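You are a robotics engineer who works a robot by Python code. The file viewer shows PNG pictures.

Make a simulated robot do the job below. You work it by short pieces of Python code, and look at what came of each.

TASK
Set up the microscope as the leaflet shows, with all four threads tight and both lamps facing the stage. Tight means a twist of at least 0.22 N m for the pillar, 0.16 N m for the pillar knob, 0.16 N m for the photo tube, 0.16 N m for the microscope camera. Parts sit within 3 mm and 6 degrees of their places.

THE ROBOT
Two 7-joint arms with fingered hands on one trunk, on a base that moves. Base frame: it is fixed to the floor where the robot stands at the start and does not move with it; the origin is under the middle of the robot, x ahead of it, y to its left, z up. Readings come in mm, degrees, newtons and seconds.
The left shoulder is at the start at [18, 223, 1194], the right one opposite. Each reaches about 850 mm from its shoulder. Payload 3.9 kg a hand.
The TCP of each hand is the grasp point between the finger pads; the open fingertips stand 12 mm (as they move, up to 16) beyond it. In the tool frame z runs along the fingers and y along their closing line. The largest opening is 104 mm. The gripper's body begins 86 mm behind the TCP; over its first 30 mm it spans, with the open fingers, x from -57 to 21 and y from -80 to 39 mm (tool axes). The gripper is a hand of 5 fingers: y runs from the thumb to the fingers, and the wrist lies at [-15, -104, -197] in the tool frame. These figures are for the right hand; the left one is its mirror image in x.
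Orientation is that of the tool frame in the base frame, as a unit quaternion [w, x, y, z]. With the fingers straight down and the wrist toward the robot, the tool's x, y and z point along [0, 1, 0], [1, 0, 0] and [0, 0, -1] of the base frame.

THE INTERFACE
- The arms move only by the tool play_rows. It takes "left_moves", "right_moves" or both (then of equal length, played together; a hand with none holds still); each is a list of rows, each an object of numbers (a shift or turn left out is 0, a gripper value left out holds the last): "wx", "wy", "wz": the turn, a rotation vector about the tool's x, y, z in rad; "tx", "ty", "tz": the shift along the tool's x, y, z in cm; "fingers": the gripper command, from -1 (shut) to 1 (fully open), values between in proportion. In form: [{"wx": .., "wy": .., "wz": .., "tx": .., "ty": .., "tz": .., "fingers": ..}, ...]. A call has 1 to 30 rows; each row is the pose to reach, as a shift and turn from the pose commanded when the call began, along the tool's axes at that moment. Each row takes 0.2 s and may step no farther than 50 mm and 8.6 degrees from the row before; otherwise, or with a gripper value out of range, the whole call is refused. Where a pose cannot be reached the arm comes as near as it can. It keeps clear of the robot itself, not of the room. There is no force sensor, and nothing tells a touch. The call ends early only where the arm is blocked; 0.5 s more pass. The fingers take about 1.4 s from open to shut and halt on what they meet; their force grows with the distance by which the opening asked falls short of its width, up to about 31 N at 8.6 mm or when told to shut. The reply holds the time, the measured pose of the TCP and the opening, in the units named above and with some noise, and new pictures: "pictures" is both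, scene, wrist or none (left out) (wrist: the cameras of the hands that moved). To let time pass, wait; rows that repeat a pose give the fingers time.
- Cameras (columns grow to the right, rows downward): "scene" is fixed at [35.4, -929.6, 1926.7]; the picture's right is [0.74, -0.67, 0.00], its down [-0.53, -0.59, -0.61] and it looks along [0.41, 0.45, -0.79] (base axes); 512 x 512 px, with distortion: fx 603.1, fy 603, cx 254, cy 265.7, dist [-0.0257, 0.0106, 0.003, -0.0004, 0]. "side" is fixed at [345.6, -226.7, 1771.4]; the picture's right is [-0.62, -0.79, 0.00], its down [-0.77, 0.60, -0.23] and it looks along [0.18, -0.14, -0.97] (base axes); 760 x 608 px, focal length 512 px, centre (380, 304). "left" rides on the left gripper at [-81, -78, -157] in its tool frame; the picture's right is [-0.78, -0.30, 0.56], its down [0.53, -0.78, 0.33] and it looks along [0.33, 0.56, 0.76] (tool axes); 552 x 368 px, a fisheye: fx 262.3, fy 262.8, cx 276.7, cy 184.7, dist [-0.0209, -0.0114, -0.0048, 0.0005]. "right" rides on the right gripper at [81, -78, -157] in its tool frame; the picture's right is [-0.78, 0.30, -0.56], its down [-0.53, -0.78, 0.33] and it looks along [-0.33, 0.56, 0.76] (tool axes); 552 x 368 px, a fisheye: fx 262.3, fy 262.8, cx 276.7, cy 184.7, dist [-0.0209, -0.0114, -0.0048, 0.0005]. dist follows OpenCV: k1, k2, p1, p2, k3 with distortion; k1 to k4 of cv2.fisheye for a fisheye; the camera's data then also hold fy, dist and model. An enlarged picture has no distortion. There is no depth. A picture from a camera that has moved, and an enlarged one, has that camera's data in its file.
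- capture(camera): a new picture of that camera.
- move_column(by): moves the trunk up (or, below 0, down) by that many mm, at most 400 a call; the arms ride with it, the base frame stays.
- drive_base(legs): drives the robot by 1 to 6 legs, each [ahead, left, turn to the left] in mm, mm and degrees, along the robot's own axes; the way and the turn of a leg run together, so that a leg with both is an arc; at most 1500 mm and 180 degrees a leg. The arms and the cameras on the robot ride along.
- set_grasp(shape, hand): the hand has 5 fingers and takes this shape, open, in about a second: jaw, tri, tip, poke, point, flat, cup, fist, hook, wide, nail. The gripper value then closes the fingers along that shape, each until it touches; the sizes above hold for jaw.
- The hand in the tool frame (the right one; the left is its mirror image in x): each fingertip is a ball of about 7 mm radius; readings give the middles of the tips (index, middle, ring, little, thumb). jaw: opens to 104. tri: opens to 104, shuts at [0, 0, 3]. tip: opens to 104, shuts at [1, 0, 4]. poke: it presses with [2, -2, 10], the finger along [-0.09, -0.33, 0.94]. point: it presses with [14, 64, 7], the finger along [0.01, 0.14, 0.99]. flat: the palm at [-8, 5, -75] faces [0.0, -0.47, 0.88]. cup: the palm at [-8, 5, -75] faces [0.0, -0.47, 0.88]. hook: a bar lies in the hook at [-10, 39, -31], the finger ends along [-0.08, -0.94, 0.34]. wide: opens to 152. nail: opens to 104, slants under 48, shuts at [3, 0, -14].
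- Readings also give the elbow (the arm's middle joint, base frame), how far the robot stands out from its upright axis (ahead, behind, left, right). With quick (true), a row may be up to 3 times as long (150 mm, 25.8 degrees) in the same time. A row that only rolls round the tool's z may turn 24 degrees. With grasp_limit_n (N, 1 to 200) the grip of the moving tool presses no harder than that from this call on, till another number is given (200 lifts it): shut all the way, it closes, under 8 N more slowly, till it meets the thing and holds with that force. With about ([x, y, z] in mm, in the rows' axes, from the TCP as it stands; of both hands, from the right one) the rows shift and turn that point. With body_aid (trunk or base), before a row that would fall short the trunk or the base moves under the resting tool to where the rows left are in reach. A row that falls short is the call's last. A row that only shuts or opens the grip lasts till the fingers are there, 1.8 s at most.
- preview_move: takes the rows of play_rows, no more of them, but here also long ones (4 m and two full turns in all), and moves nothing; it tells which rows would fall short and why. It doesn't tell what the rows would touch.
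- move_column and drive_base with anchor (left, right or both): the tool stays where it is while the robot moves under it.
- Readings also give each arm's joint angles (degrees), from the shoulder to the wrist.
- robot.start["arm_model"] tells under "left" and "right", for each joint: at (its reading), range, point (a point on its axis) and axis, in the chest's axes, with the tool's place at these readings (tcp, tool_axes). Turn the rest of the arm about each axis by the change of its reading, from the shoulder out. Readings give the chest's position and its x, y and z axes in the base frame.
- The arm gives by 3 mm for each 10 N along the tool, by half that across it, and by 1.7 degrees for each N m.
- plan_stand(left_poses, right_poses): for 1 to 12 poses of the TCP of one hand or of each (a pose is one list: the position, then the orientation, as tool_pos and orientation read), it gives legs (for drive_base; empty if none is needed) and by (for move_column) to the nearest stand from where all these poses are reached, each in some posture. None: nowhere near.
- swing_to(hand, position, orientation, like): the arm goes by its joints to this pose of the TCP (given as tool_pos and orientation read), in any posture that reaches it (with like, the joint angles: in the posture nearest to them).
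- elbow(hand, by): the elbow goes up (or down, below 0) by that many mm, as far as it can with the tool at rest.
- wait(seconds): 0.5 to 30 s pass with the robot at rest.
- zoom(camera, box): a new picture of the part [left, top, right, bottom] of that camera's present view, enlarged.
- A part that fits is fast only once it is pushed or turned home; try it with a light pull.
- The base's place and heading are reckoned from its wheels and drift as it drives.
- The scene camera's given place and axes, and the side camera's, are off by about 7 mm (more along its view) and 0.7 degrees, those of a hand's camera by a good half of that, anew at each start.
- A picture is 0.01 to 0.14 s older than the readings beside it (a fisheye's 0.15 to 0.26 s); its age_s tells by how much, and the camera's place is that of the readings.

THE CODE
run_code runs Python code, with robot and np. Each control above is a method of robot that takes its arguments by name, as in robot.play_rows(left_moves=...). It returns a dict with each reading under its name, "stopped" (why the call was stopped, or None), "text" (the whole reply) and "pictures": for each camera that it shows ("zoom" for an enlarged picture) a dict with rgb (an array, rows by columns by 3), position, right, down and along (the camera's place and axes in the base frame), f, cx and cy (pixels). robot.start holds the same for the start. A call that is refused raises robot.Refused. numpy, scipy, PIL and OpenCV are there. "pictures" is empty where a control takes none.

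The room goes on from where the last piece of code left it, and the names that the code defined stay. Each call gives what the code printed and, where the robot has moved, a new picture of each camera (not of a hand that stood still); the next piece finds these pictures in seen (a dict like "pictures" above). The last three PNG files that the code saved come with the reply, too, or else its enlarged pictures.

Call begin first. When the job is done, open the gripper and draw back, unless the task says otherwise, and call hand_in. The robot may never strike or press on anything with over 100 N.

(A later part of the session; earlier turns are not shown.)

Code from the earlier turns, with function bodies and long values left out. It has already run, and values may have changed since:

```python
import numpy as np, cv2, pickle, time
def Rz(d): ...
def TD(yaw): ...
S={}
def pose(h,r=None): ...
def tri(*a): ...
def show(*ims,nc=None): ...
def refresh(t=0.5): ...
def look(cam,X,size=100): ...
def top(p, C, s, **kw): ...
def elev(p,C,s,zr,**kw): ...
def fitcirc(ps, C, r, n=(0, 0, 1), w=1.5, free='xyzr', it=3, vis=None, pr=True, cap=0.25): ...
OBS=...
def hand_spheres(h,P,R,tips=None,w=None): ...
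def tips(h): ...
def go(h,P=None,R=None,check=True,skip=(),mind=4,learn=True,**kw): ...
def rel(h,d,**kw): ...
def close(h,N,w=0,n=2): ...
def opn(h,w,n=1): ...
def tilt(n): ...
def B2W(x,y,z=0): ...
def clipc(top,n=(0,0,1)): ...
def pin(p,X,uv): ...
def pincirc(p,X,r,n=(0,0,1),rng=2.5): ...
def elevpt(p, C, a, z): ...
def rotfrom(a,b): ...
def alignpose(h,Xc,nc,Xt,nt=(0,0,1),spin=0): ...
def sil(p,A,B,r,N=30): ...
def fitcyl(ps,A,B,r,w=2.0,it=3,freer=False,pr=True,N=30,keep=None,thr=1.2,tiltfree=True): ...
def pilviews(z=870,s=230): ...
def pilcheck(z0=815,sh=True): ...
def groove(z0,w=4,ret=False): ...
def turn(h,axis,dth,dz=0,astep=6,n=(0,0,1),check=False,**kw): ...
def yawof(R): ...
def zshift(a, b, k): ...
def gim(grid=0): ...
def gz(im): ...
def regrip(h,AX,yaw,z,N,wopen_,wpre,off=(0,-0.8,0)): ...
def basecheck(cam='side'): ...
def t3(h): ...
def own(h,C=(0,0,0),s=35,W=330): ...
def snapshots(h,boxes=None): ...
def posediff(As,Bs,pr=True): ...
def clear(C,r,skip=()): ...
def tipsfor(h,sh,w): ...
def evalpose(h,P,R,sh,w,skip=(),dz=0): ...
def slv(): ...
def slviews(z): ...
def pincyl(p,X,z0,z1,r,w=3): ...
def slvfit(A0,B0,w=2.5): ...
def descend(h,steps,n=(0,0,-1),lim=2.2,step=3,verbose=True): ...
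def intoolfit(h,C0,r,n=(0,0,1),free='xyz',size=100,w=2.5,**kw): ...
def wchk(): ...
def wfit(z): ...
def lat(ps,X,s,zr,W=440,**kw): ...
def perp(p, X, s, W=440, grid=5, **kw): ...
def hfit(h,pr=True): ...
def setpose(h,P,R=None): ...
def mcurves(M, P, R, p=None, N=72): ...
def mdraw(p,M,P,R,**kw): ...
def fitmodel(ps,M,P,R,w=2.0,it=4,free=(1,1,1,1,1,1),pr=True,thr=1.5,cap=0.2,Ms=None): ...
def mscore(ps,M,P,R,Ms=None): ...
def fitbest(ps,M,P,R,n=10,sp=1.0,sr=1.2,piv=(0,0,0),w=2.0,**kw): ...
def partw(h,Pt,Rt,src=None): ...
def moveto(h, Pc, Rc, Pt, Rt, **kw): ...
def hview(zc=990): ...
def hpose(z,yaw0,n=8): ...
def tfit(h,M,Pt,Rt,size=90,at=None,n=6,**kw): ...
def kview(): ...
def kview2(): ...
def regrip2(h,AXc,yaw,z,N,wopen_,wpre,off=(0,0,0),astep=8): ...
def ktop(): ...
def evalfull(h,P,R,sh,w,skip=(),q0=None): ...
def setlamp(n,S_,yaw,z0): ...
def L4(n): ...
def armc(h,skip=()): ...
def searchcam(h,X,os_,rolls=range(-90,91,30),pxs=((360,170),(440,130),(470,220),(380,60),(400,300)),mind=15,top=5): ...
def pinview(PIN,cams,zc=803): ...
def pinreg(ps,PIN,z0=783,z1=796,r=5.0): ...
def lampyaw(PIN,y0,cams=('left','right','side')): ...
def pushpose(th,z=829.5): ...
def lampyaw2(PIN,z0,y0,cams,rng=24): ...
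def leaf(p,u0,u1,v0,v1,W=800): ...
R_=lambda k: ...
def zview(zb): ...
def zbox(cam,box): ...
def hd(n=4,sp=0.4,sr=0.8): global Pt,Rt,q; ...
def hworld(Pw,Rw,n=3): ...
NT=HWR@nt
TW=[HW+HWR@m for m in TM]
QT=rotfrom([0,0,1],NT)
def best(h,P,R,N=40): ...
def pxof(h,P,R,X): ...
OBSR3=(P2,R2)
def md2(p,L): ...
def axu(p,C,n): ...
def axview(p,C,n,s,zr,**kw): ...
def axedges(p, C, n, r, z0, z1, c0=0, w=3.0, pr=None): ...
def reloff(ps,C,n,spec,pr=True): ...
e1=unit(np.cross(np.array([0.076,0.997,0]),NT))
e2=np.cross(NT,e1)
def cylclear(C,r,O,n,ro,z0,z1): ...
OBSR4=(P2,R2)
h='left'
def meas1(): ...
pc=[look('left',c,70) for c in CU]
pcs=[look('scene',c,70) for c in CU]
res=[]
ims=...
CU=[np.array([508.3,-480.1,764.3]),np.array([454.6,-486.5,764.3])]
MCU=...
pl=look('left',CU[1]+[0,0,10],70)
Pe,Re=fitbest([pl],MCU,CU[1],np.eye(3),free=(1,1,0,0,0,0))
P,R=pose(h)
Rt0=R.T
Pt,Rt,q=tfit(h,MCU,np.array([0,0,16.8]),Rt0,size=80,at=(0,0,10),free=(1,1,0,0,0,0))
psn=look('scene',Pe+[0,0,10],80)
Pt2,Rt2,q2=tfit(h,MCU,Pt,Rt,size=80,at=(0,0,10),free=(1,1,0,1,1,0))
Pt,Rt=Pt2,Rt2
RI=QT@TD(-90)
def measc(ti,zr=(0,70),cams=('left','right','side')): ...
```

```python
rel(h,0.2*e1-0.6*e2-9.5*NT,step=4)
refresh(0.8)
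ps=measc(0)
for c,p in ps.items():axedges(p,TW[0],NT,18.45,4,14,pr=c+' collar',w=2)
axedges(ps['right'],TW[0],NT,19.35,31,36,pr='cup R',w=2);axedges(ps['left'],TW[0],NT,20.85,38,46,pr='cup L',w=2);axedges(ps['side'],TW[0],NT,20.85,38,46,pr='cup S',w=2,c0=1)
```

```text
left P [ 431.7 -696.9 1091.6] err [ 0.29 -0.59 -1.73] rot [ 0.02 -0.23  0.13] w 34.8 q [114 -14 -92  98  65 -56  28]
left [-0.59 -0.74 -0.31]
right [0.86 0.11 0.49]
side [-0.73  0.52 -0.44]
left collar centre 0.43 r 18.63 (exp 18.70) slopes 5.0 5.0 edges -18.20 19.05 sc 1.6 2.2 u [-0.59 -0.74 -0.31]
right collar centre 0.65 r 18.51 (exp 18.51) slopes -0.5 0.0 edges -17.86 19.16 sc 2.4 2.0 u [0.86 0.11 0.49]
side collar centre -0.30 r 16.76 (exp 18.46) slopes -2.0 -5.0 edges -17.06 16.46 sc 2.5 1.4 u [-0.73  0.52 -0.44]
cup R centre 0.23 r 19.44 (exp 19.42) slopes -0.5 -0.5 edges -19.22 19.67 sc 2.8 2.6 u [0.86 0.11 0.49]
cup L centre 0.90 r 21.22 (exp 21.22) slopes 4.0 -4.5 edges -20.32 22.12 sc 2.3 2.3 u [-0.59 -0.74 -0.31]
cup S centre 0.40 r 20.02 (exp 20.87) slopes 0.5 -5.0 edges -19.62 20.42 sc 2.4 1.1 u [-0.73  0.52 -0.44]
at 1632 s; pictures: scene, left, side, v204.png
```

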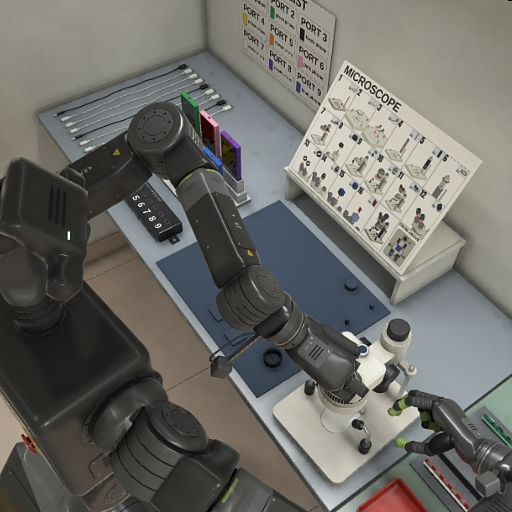

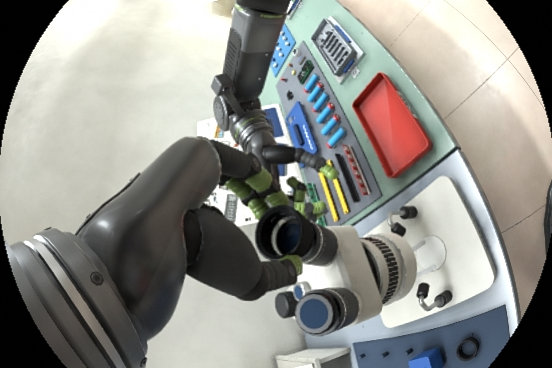

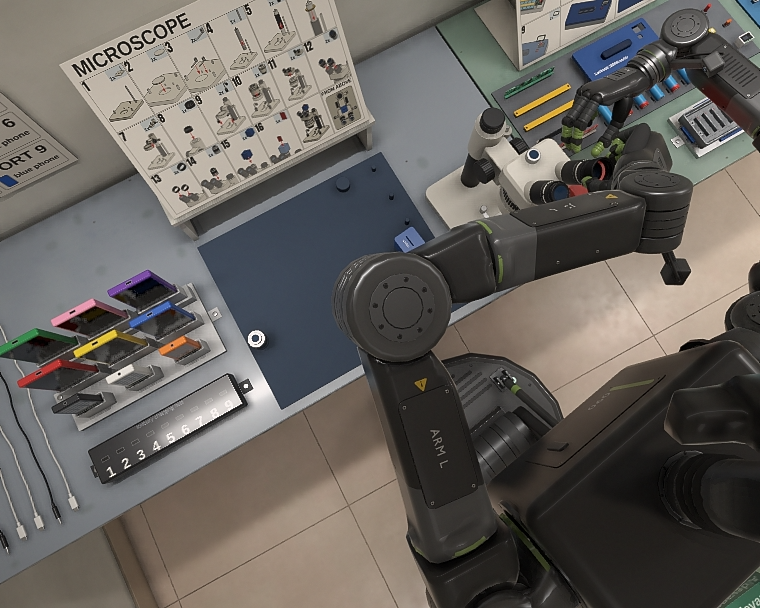

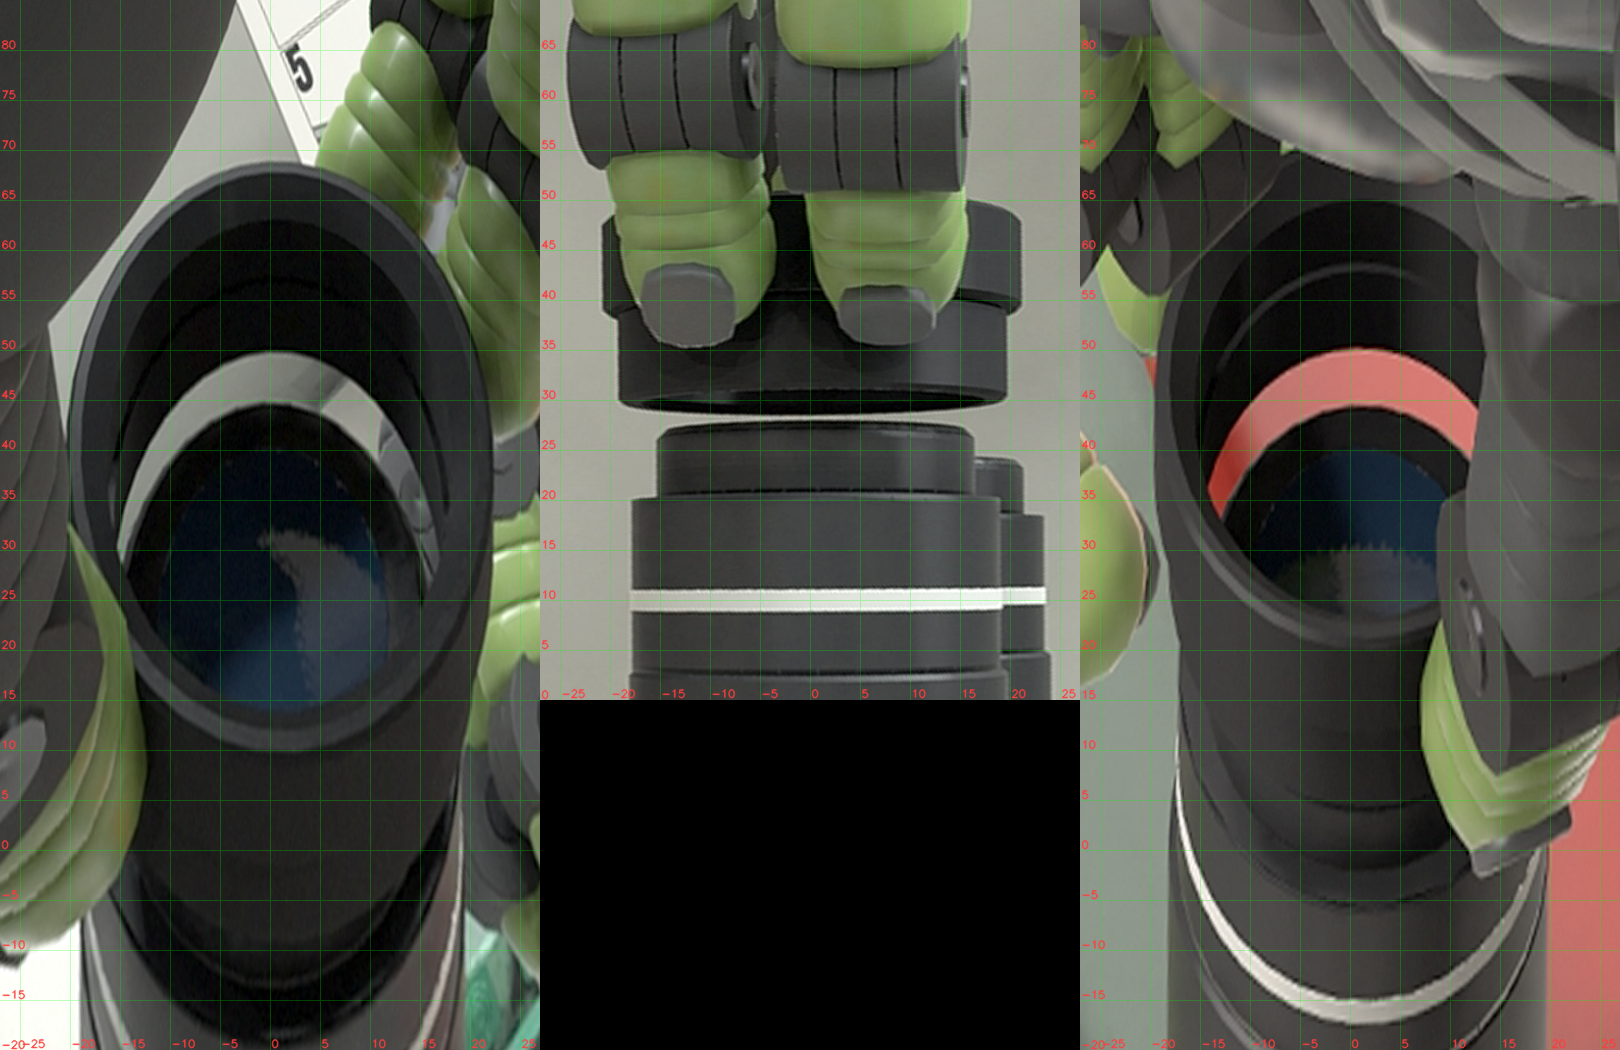

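```python
rel(h,0.35*e1+0.35*e2,step=3,verbose=False)
ok=descend(h,[2.5,2,2,2],n=-NT,lim=2.4)
refresh(0.6);tips(h)
ps=measc(0)
```

```text
z 1089.7 lag -2.3 side [0.7 0.7 0.4] rot [ 0.  -0.2  0.1] w 34.8
z 1087.9 lag -1.7 side [-0.4 -0.1 -0.2] rot [ 0.  -0.2  0.1] w 34.8
z 1087.6 lag -0.5 side [ 0.2 -0.6  0.1] rot [ 0.  -0.2  0.1] w 34.8
z 1084.9 lag -1.6 side [0.2 0.4 0.1] rot [ 0.  -0.2  0.1] w 34.3
left width 34.1 tips [[-8.9, 24.6, 3.8], [9.0, 23.4, 4.2], [25.4, -4.3, -65.0], [36.9, -4.6, -70.5], [1.7, -25.0, 3.0]]
left [-0.6  -0.73 -0.32]
right [0.86 0.11 0.49]
side [-0.73  0.52 -0.44]
at 1636 s; pictures: scene, left, side, v205.png
```

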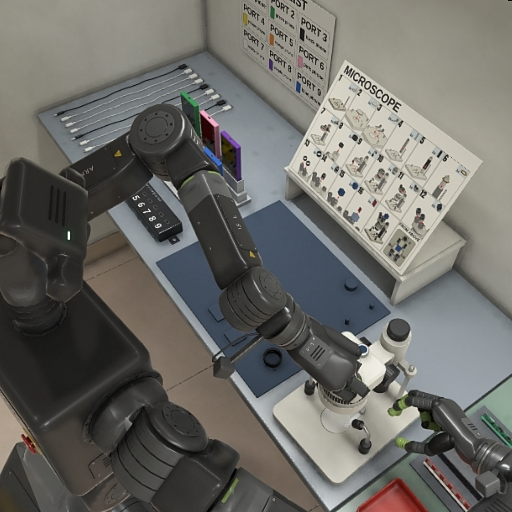

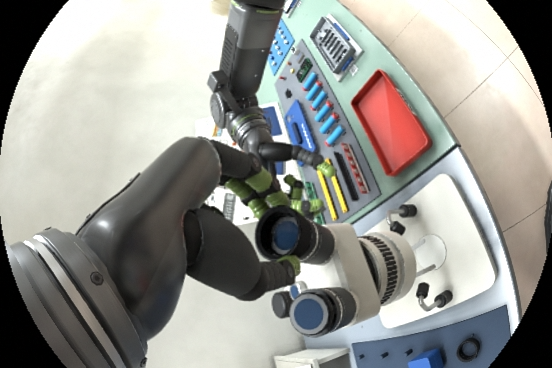

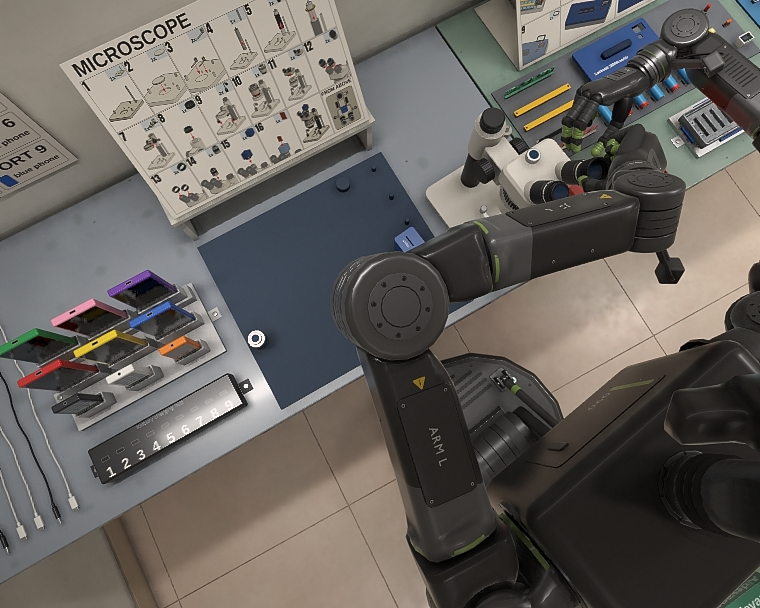

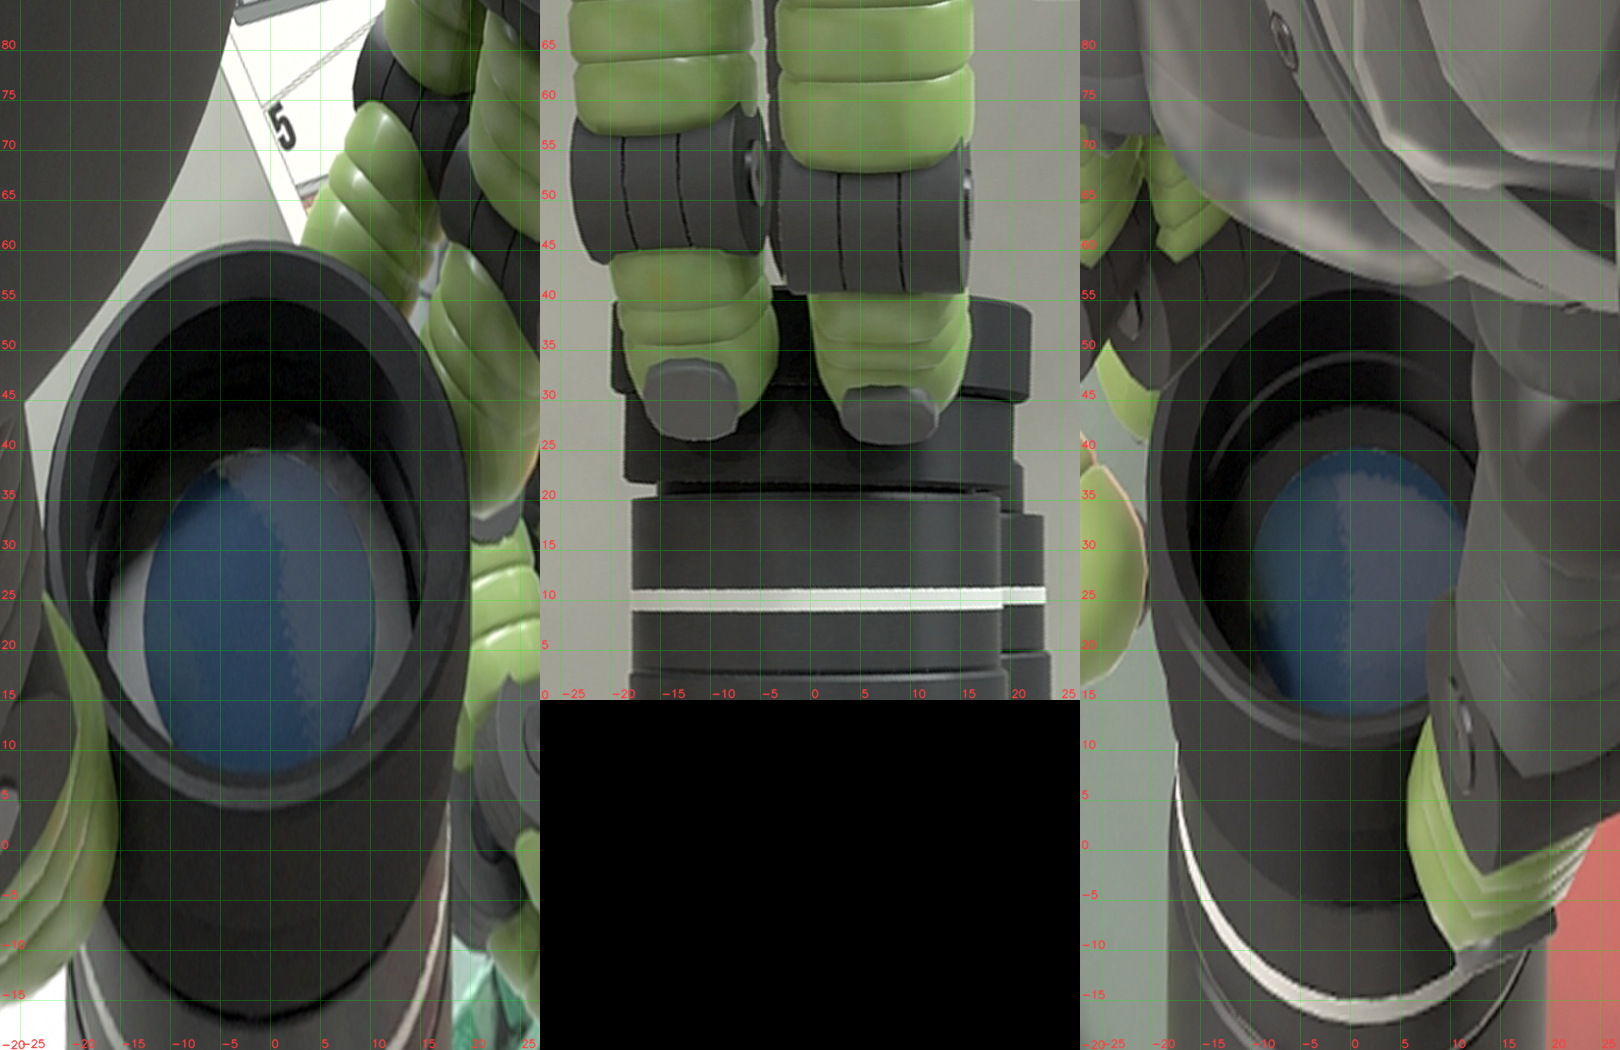

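```python
rel(h,-0.4*e1,step=3,verbose=False)
ok=descend(h,[1.2,1.0],n=-NT,lim=2.4)
refresh(0.6);tips(h)
pA=look('right',TW[0]+NT*20,80)
im1=axview(pA,TW[0],NT,27,(-5,50),grid=5,W=550,gamma=0.75)
show(im1)
```

```text
z 1085.0 lag -0.2 side [0.5 0.3 0.3] rot [ 0.  -0.2  0.1] w 33.4
z 1083.8 lag -0.2 side [-0.2 -0.8 -0.1] rot [ 0.  -0.2  0.1] w 33.4
left width 33.4 tips [[-8.9, 24.6, 3.8], [9.0, 23.4, 4.2], [25.4, -4.3, -65.0], [36.9, -4.6, -70.5], [-0.1, -26.2, 3.0]]
at 1637 s; pictures: scene, side, v206.png
```

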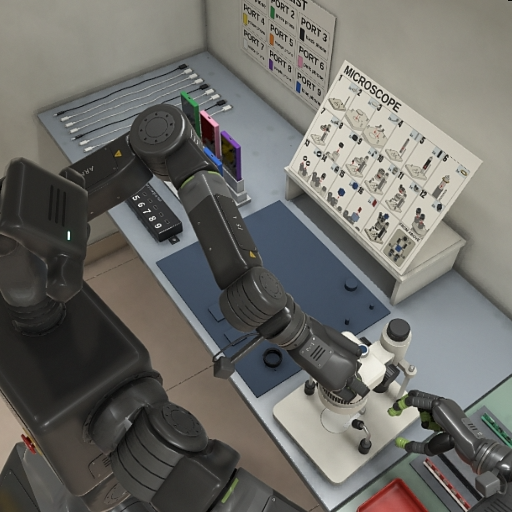

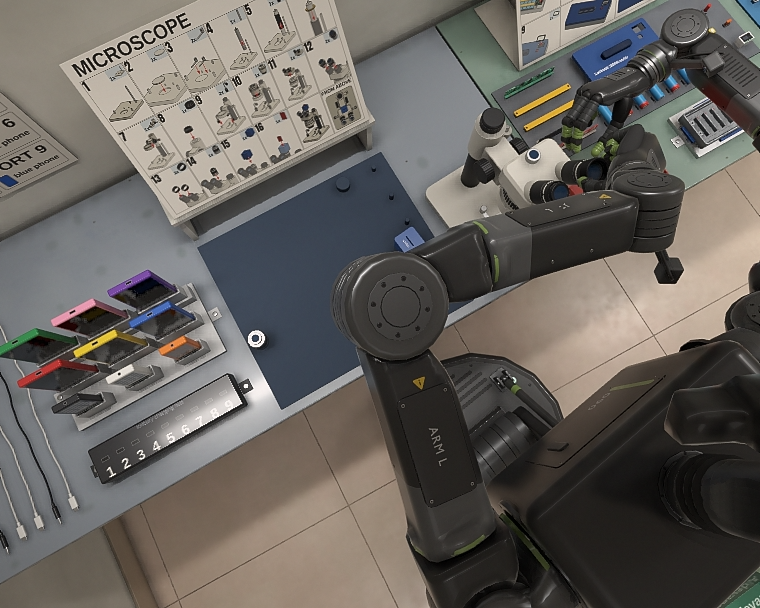

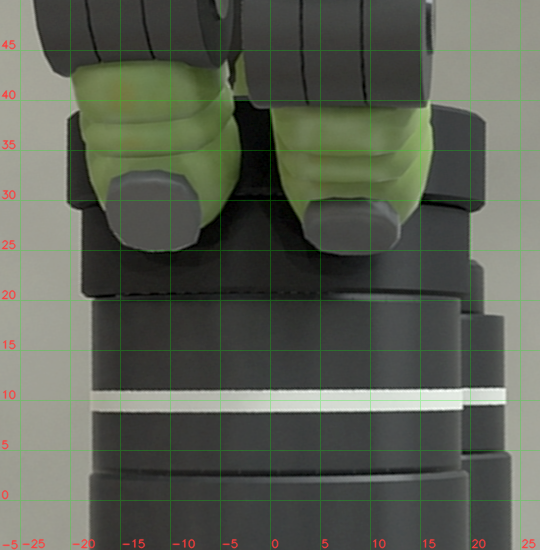

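```python
descend(h,[0.8],n=-NT)
opn(h,48)
rel(h,NT*40,step=10)
refresh(0.6)
pA=look('right',TW[0]+NT*20,80);im1=axview(pA,TW[0],NT,27,(-5,50),grid=5,W=550,gamma=0.75)
OBS['ep0']=(*(TW[0]+NT*22)[:2],30,1040,1096)
go(h,TW[0]+NT*115+[10,70,10],RI,step=18)
go(h,(490,-470,1160),TD(-60),step=25)
go(h,(505,-460,950),TD(-42),step=25)
opn(h,56)
print(evalfull(h,CU[0]+[0,0,16.8],TD(-42),'tri',54,skip=('cup1',)))
go(h,CU[0]+[0,0,60],TD(-42),step=18)
pl=look('left',CU[0]+[0,0,10],70)
MCU=[('c',(0,0,18.3),19.15,(0,0,1),'face'),('c',(0,0,18.3),20.1,(0,0,1),'face'),('c',(0,0,0),16.2,(0,0,1),'back'),('s',(0,0,9),(0,0,17),20.8)]
Pe,Re=fitbest([pl],MCU,CU[0],np.eye(3),free=(1,1,0,0,0,0))
show(im1,mdraw(pl,MCU,Pe,Re))
```

```text
z 1083.5 lag 0.2 side [-0.1 -0.6 -0.1] rot [ 0.  -0.2  0.1] w 33.5
left width 47.4 tips [[-8.5, 30.9, 4.0], [9.3, 30.8, 4.3], [24.5, -8.1, -56.8], [36.4, -8.4, -62.4], [0.2, -31.5, 2.8]]
left P [ 417.5 -693.3 1117. ] err [ 0.36  1.64 -0.96] rot [ 0.02 -0.23  0.13] w 47.4 q [116 -14 -88  99  68 -59  27]
left P [ 407.5 -623.6 1163.7] err [0.57 0.8  0.4 ] rot [ 0.02 -0.23  0.13] w 47.4 q [125  -1 -86 111  78 -57  28]
left P [ 489.7 -470.3 1159.7] err [-0.3 -0.3 -0.3] rot [-0.27 -0.31 -0.09] w 47.4 q [117  26 -86 111  98 -62  31]
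left P [ 505.8 -458.6  948.4] err [ 0.8  1.4 -1.6] rot [ 0.12  0.3  -0.2 ] w 47.4 q [  99   23 -106  120   55  -57   68]
left width 54.7 tips [[-7.5, 35.0, 3.4], [9.0, 35.3, 4.3], [24.6, -6.7, -55.3], [36.7, -8.9, -62.8], [0.4, -35.8, 3.2]]
([(1.5, 'cam'), (5.3, 'table')], 39, [61, 20, -95, 105, 28, -59, 56], (143.2, 'phones1'))
left P [ 507.9 -480.2  824.2] err [-0.4 -0.1 -0.1] rot [-0.1  -0.05  0.16] w 56.4 q [  83   18 -112  110   35  -53   74]
scores [568, 567, 566, 566, 562, 557]
model [ 510.11 -481.05  764.3 ] tilt [0. 0.] yaw 0.00 med 0.13 N 200 in 172
at 1651 s; pictures: scene, left, side, v207.png
```

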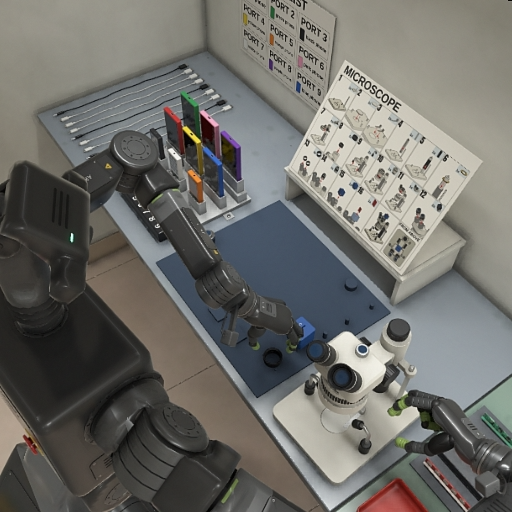

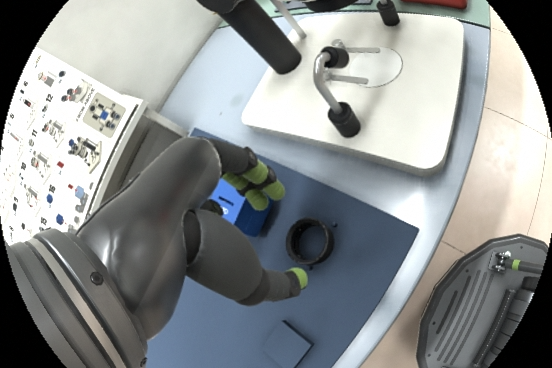

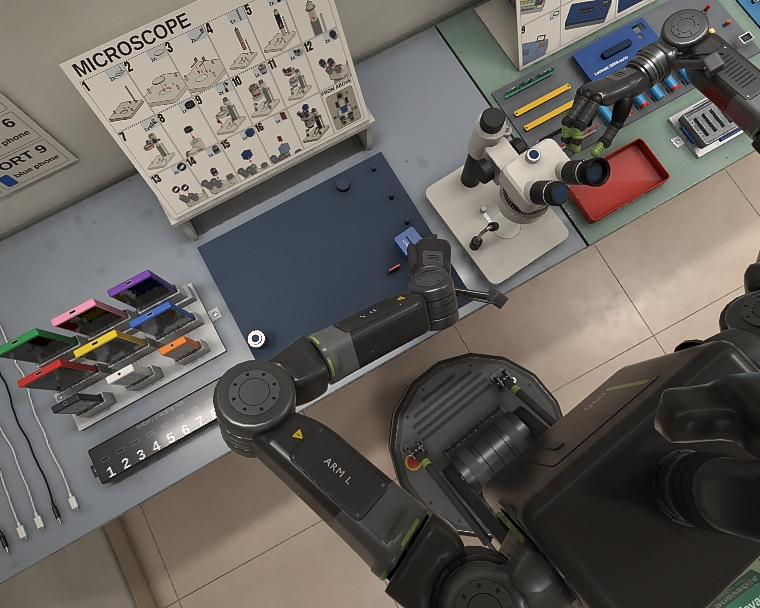

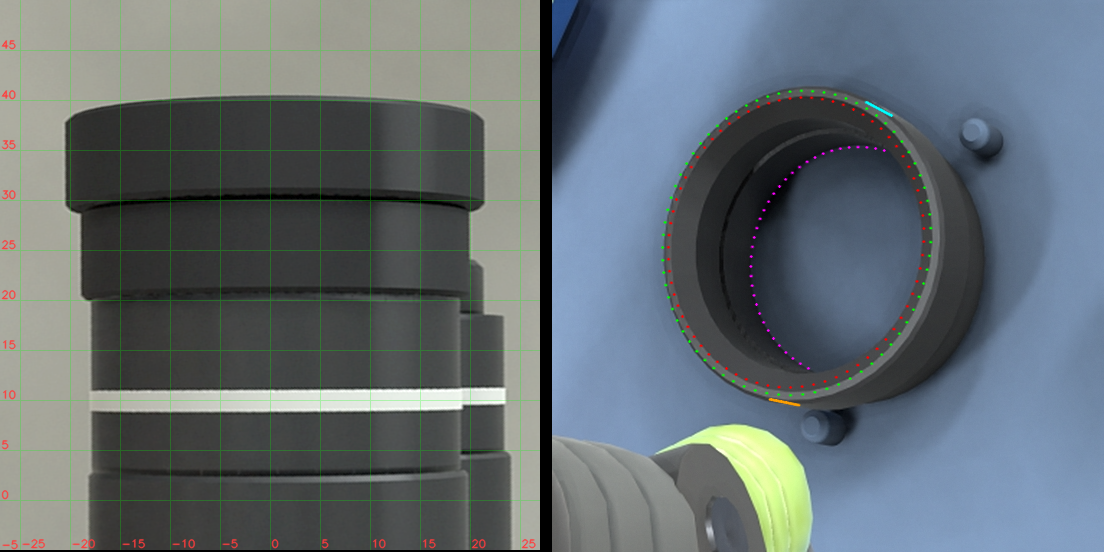

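```python
Pe=np.array([509.0,-480.6,764.3])
print(evalfull(h,Pe+[0,0,16.8],TD(-53),'tri',51,skip=('cup1',)))
opn(h,52)
go(h,Pe+[0,0,38],TD(-53),skip=('cup1',),step=8,mind=2)
P,R=pose(h)
Pt,Rt,q0=tfit(h,MCU,R.T@(Pe-P),R.T,size=80,at=(0,0,10),free=(1,1,0,0,0,0))
print(Pt)
go(h,Pe+[0,0,17.0],TD(-53),skip=('cup1',),step=6,mind=1)
P,R=pose(h);Rt0=R.T
Pt,Rt,q=tfit(h,MCU,np.array([0,0,17]),Rt0,size=80,at=(0,0,10),free=(1,1,0,0,0,0))
psn=look('scene',Pe+[0,0,10],100)
show(q0['rgb'],mdraw(q,MCU,Pt,Rt),psn['rgb'],nc=3)
```

```text
([(1.6, 'cam'), (5.3, 'table')], 41, [63, 21, -96, 103, 36, -51, 43], (145.6, 'phones1'))
left width 51.5 tips [[-8.0, 33.6, 3.7], [9.1, 32.7, 4.1], [25.0, -7.7, -54.9], [36.0, -7.9, -61.7], [0.4, -32.3, 2.5]]
left P [ 510.2 -480.9  802.1] err [ 1.2 -0.3 -0.2] rot [-0.14 -0.29  0.09] w 51.5 q [  84   17 -116  105   36  -41   64]
scores [537, 529, 523, 522, 519, 454]
model [-1.07 -1.37 37.79] tilt [-0.14 -0.29] yaw 37.09 med 0.15 N 206 in 152
[-1.07 -1.37 37.79]
CLEARANCE [ 509.  -480.6  781.3] [(0.7, 'cam'), (5.4, 'table'), (24.1, 'card')]
Traceback (most recent call last):
  File "code241", line 8, in <module>
    go(h,Pe+[0,0,17.0],TD(-53),skip=('cup1',),step=6,mind=1)
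    ~~^^^^^^^^^^^^^^^^^^^^^^^^^^^^^^^^^^^^^^^^^^^^^^^^^^^^^^
Short: clearance
at 1653 s; pictures: scene, left, side, 2406_zoom.png
```

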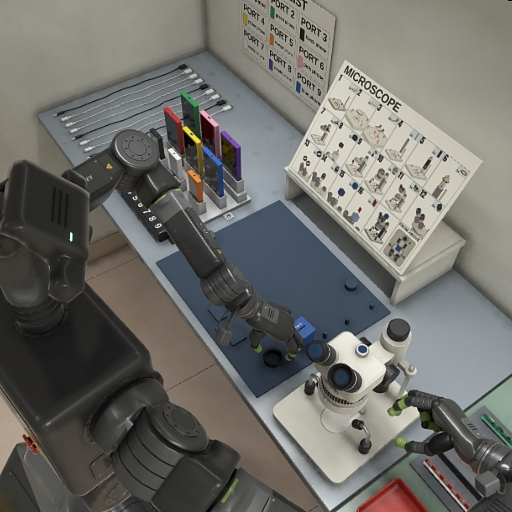

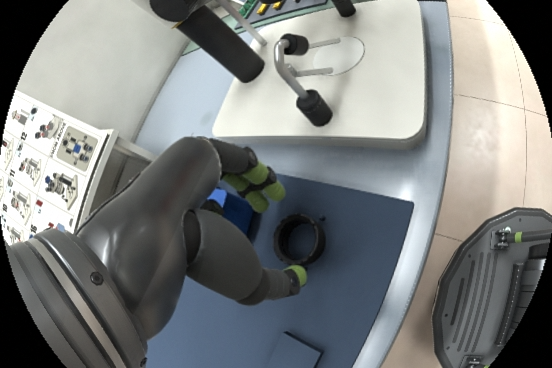

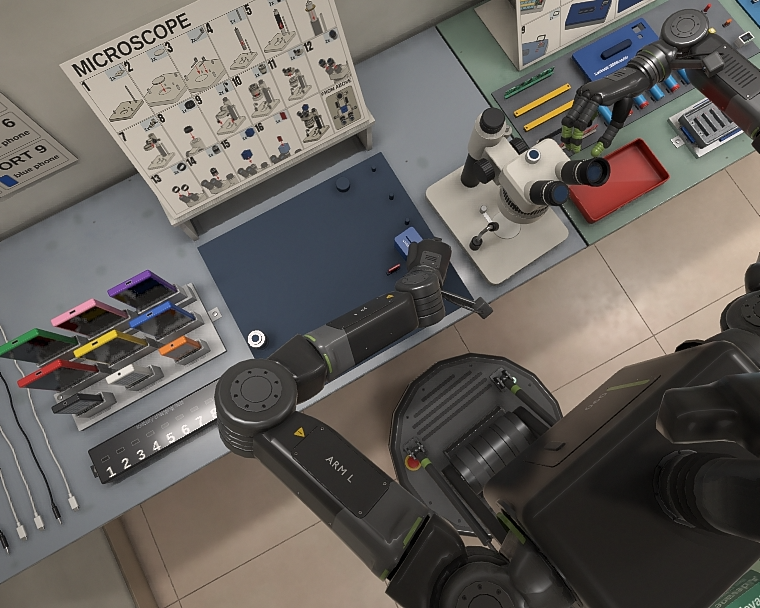

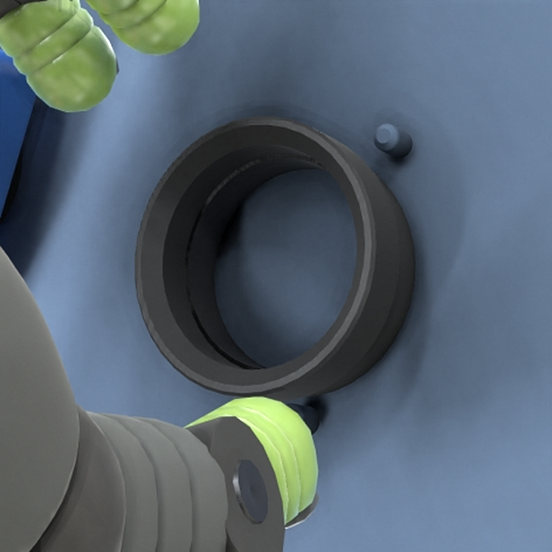

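```python
Pe=np.array([508.6,-480.4,764.3])
print(evalfull(h,Pe+[0,0,17],TD(-72),'tri',51,skip=('cup1',)))
go(h,Pe+[0,0,38],TD(-72),skip=('cup1',),step=8,mind=2)
go(h,Pe+[0,0,17.2],TD(-72),skip=('cup1',),step=6,mind=3)
P,R=pose(h);Rt0=R.T
Pt,Rt,q=tfit(h,MCU,np.array([0,0,17.2]),Rt0,size=80,at=(0,0,10),free=(1,1,0,0,0,0))
psn=look('scene',Pe+[0,0,10],100)
show(mdraw(q,MCU,Pt,Rt),psn['rgb'],nc=3)
```

```text
([(1.4, 'cam'), (5.5, 'table')], 44, [68, 21, -99, 97, 57, -40, 13], (150.3, 'card'))
left P [ 509.7 -480.9  801.8] err [ 1.1 -0.5 -0.5] rot [0.23 0.04 0.06] w 51.5 q [  93   13 -127  100   54  -20   42]
CLEARANCE [ 508.6 -480.4  781.5] [(-0.0, 'cam'), (5.6, 'table'), (26.8, 'card')]
Traceback (most recent call last):
  File "code242", line 4, in <module>
    go(h,Pe+[0,0,17.2],TD(-72),skip=('cup1',),step=6,mind=3)
    ~~^^^^^^^^^^^^^^^^^^^^^^^^^^^^^^^^^^^^^^^^^^^^^^^^^^^^^^
Short: clearance
at 1654 s; pictures: scene, left, side
```

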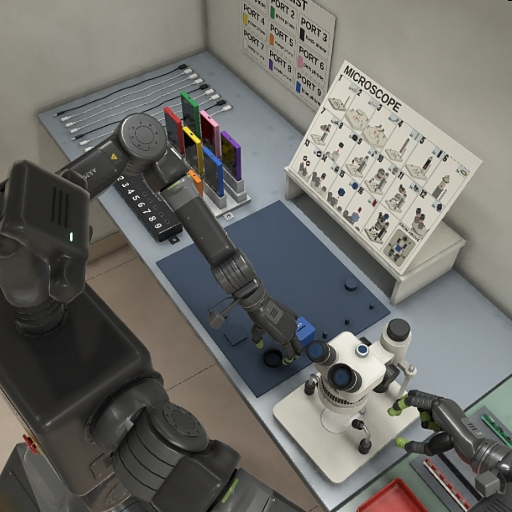

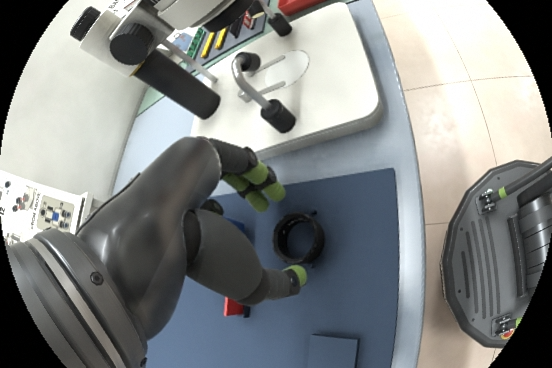

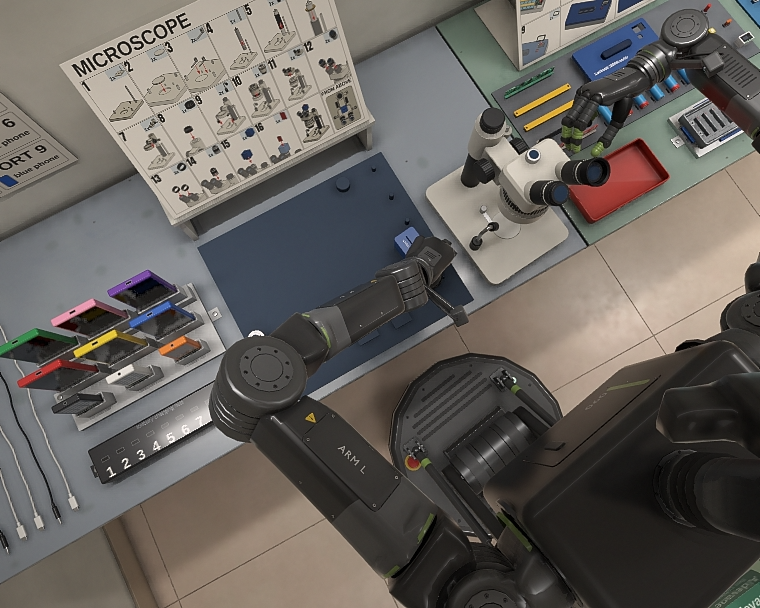

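```python
def boxclear(C,r,O,yaw,hx,hy,z0,z1):
    d=(C-np.array([O[0],O[1],0]))@Rz(yaw);q=np.c_[np.abs(d[:,0])-hx,np.abs(d[:,1])-hy,np.maximum(d[:,2]-z1,z0-d[:,2])]
    return np.linalg.norm(np.maximum(q,0),axis=1)+np.minimum(q.max(1),0)-r
for yaw in (-20,-40,-53,-72,-85,-95,-105):
    C,r=hand_spheres(h,Pe+[0,0,17.2],TD(yaw),tipsfor(h,'tri',51));c=boxclear(C,r,(588.8,-485.1),-7.7,23,23,764,811.5);print(yaw,c.min().round(1),(TD(yaw).T@(C[c.argmin()]-Pe-[0,0,17.2])).round())
pk=look('side',(588,-485,800),110);show(top(pk,(588.8,-485.1,811),45,grid=10))
```

```text
-20 -6.2 [  9.  53. -31.]
-40 -1.3 [  9.  53. -31.]
-53 9.5 [ 36.  20. -36.]
-72 8.1 [ 36.  20. -36.]
-85 9.6 [ 36.  20. -36.]
-95 12.1 [ 36.  20. -36.]
-105 12.9 [ 36.  -3. -36.]
at 1655 s; pictures: scene, side, v208.png
```

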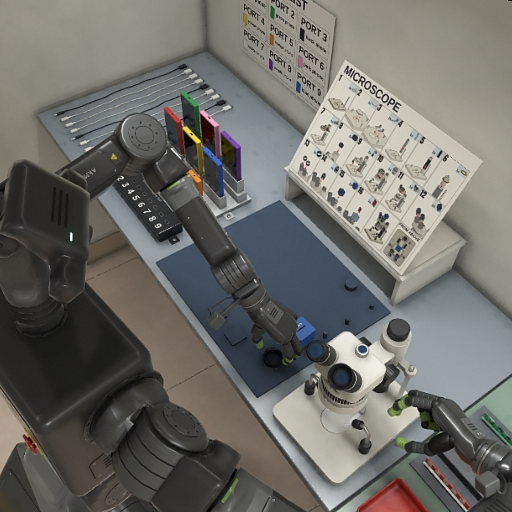

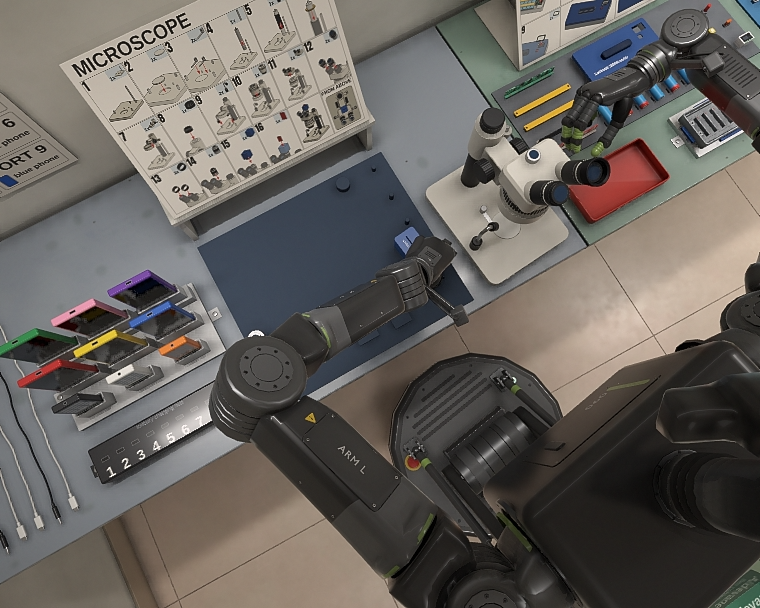

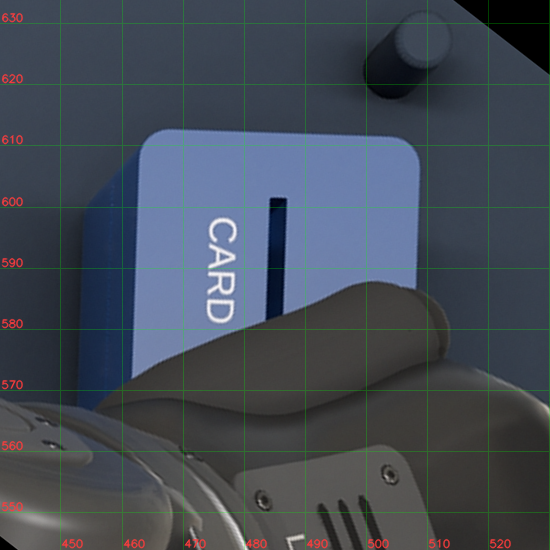

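```python
go(h,Pe+[0,0,17.2],TD(-72),skip=('cup1','cam'),step=6,mind=3)
P,R=pose(h);Rt0=R.T
Pt,Rt,q=tfit(h,MCU,np.array([0,0,17.2]),Rt0,size=80,at=(0,0,10),free=(1,1,0,0,0,0))
psn=look('scene',Pe+[20,0,20],130)
show(mdraw(q,MCU,Pt,Rt),psn['rgb'],nc=3)
```

```text
left P [ 509.2 -480.6  782.4] err [ 0.6 -0.2  0.9] rot [0.23 0.04 0.19] w 51.5 q [  90   13 -127   98   52  -20   42]
scores [543, 543, 543, 542, 542, 347]
model [-1.63 -0.65 17.2 ] tilt [-0.04  0.23] yaw 18.19 med 0.08 N 189 in 155
at 1657 s; pictures: scene, left, side, v209.png
```

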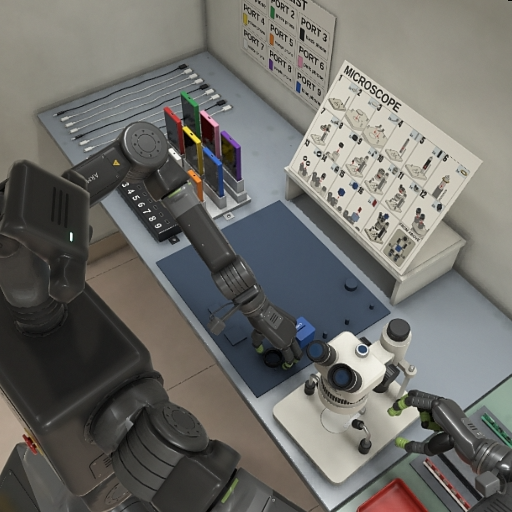

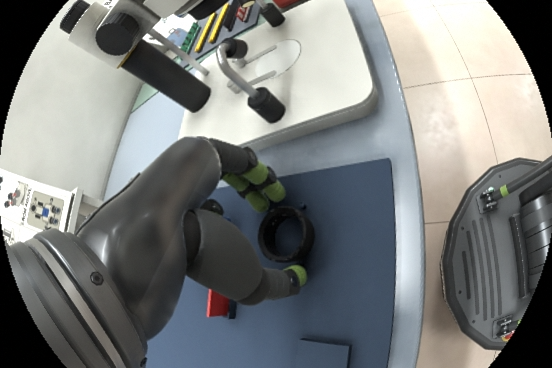

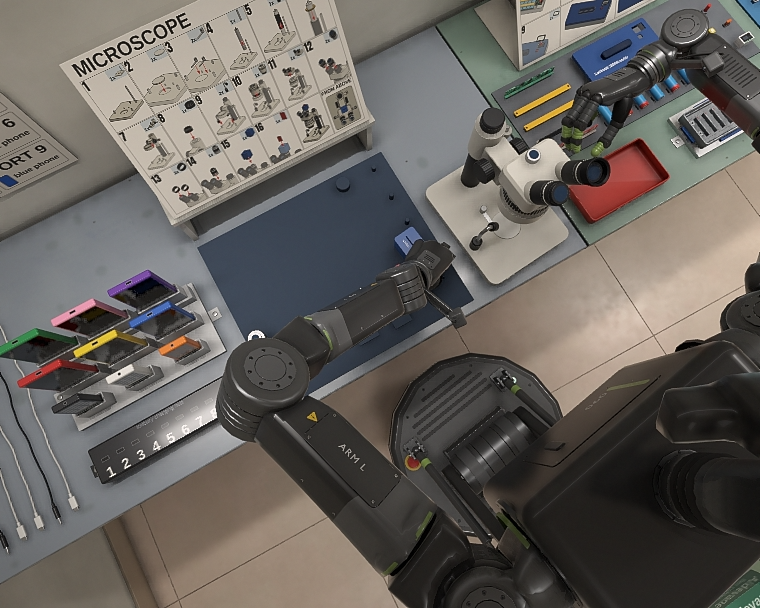

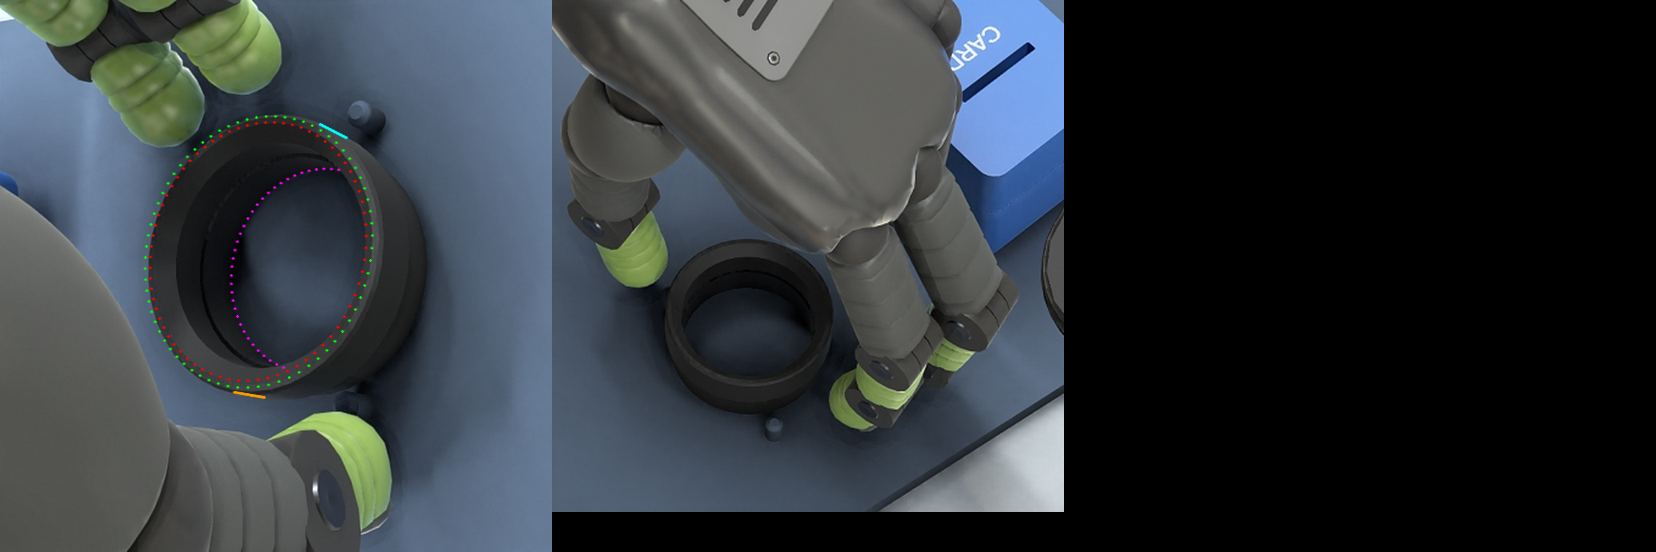

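```python
rel(h,TD(-72)@np.array([-1.4,-0.4,0.4]),step=3)
opn(h,46);close(h,12)
rel(h,(0,0,12),step=6);rel(h,(0,0,60),step=14);OBS.pop('cup1')
refresh(0.6);tips(h)
Pt2,Rt2,q2=tfit(h,MCU,np.array([0,0.5,17.]),Rt,size=80,at=(0,0,10),free=(1,1,0,1,1,0))
Pt,Rt=Pt2,Rt2
assert S['r']['left_gripper_width']>28
go('right',OBSR4[0]+[0,0,10],OBSR4[1],mind=15)
go(h,(490,-450,1000),TD(-65),step=20)
go(h,(480,-470,1150),TD(-60),step=20)
RI=QT@TD(-50)
for sp in (-45,-50,-55):
    C,r=hand_spheres('left',TW[1]+NT*35,QT@TD(sp),tipsfor('left','tri',48));print(sp,cylclear(C,r,TW[0],NT,21,-30,37).min())
go(h,TW[1]+NT*(17+24.5+60)+[10,40,10],RI,step=18)
go(h,TW[1]+NT*(24.5+14)-RI@np.array([Pt[0],Pt[1],17]),RI,step=10,skip=('ep0','ep1'))
refresh(0.8)
ps=measc(1)
```

```text
left P [ 508.8 -480.2  782.3] err [1.66 0.25 1.2 ] rot [0.23 0.04 0.19] w 51.5 q [  90   13 -127   98   52  -20   42]
left width 46.2 tips [[-8.4, 29.7, 3.8], [9.1, 29.6, 3.7], [25.0, -7.7, -54.9], [36.1, -8.3, -61.8], [-0.3, -30.6, 2.4]]
left width 35.8 tips [[-8.0, 25.6, 4.4], [9.3, 23.8, 4.2], [24.6, -6.3, -65.4], [36.0, -7.2, -69.9], [-0.1, -24.5, 3.8]]
left P [ 509.3 -479.8  795.3] err [2.16 0.65 2.2 ] rot [0.23 0.04 0.19] w 35.8 q [  92   13 -128   99   52  -20   43]
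left P [ 506.2 -480.2  853.9] err [-0.94  0.25  0.8 ] rot [0.23 0.04 0.19] w 35.8 q [ 102   14 -128  105   61  -20   41]
left width 35.8 tips [[-8.0, 25.6, 4.4], [9.3, 23.8, 4.2], [25.3, -3.9, -65.8], [35.9, -5.2, -70.7], [-0.1, -24.5, 3.8]]
scores [602, 574, 558, 558, 558, 397]
model [-1.47  0.98 17.  ] tilt [ 0.93 -0.95] yaw 18.18 med 0.07 N 191 in 158
right P [ 530.4 -801.3  976.9] err [ 0.85 -0.31 -0.73] rot [ 0.12 -0.14  0.06] w 35.8 q [ 51  63 -48  57 145 -99 -56]
left P [ 489.1 -449.7  999.4] err [-0.9  0.3 -0.6] rot [ 0.05 -0.22 -0.4 ] w 33.4 q [ 126   21 -125  120   86  -24   37]
left P [ 481.6 -467.2 1150.2] err [1.6 2.8 0.2] rot [0.16 0.28 0.02] w 33.6 q [ 138   24 -109  113  115  -43   25]
-45 9.894743638848631
-50 6.770684703584852
-55 3.899258433047189
left P [ 418.5 -591.5 1152.1] err [0.11 1.56 0.31] rot [-0.2  -0.17  0.05] w 33.0 q [147  -5 -99 122  64 -61  92]
left P [ 433.3 -631.1 1104.5] err [1.44 1.9  2.31] rot [-0.2  -0.17  0.05] w 33.0 q [129 -12 -98 115  53 -72  88]
left [-0.07 -1.    0.  ]
right [0.86 0.18 0.49]
side [-0.7   0.57 -0.43]
at 1674 s; pictures: scene, right, left, side, v210.png
```

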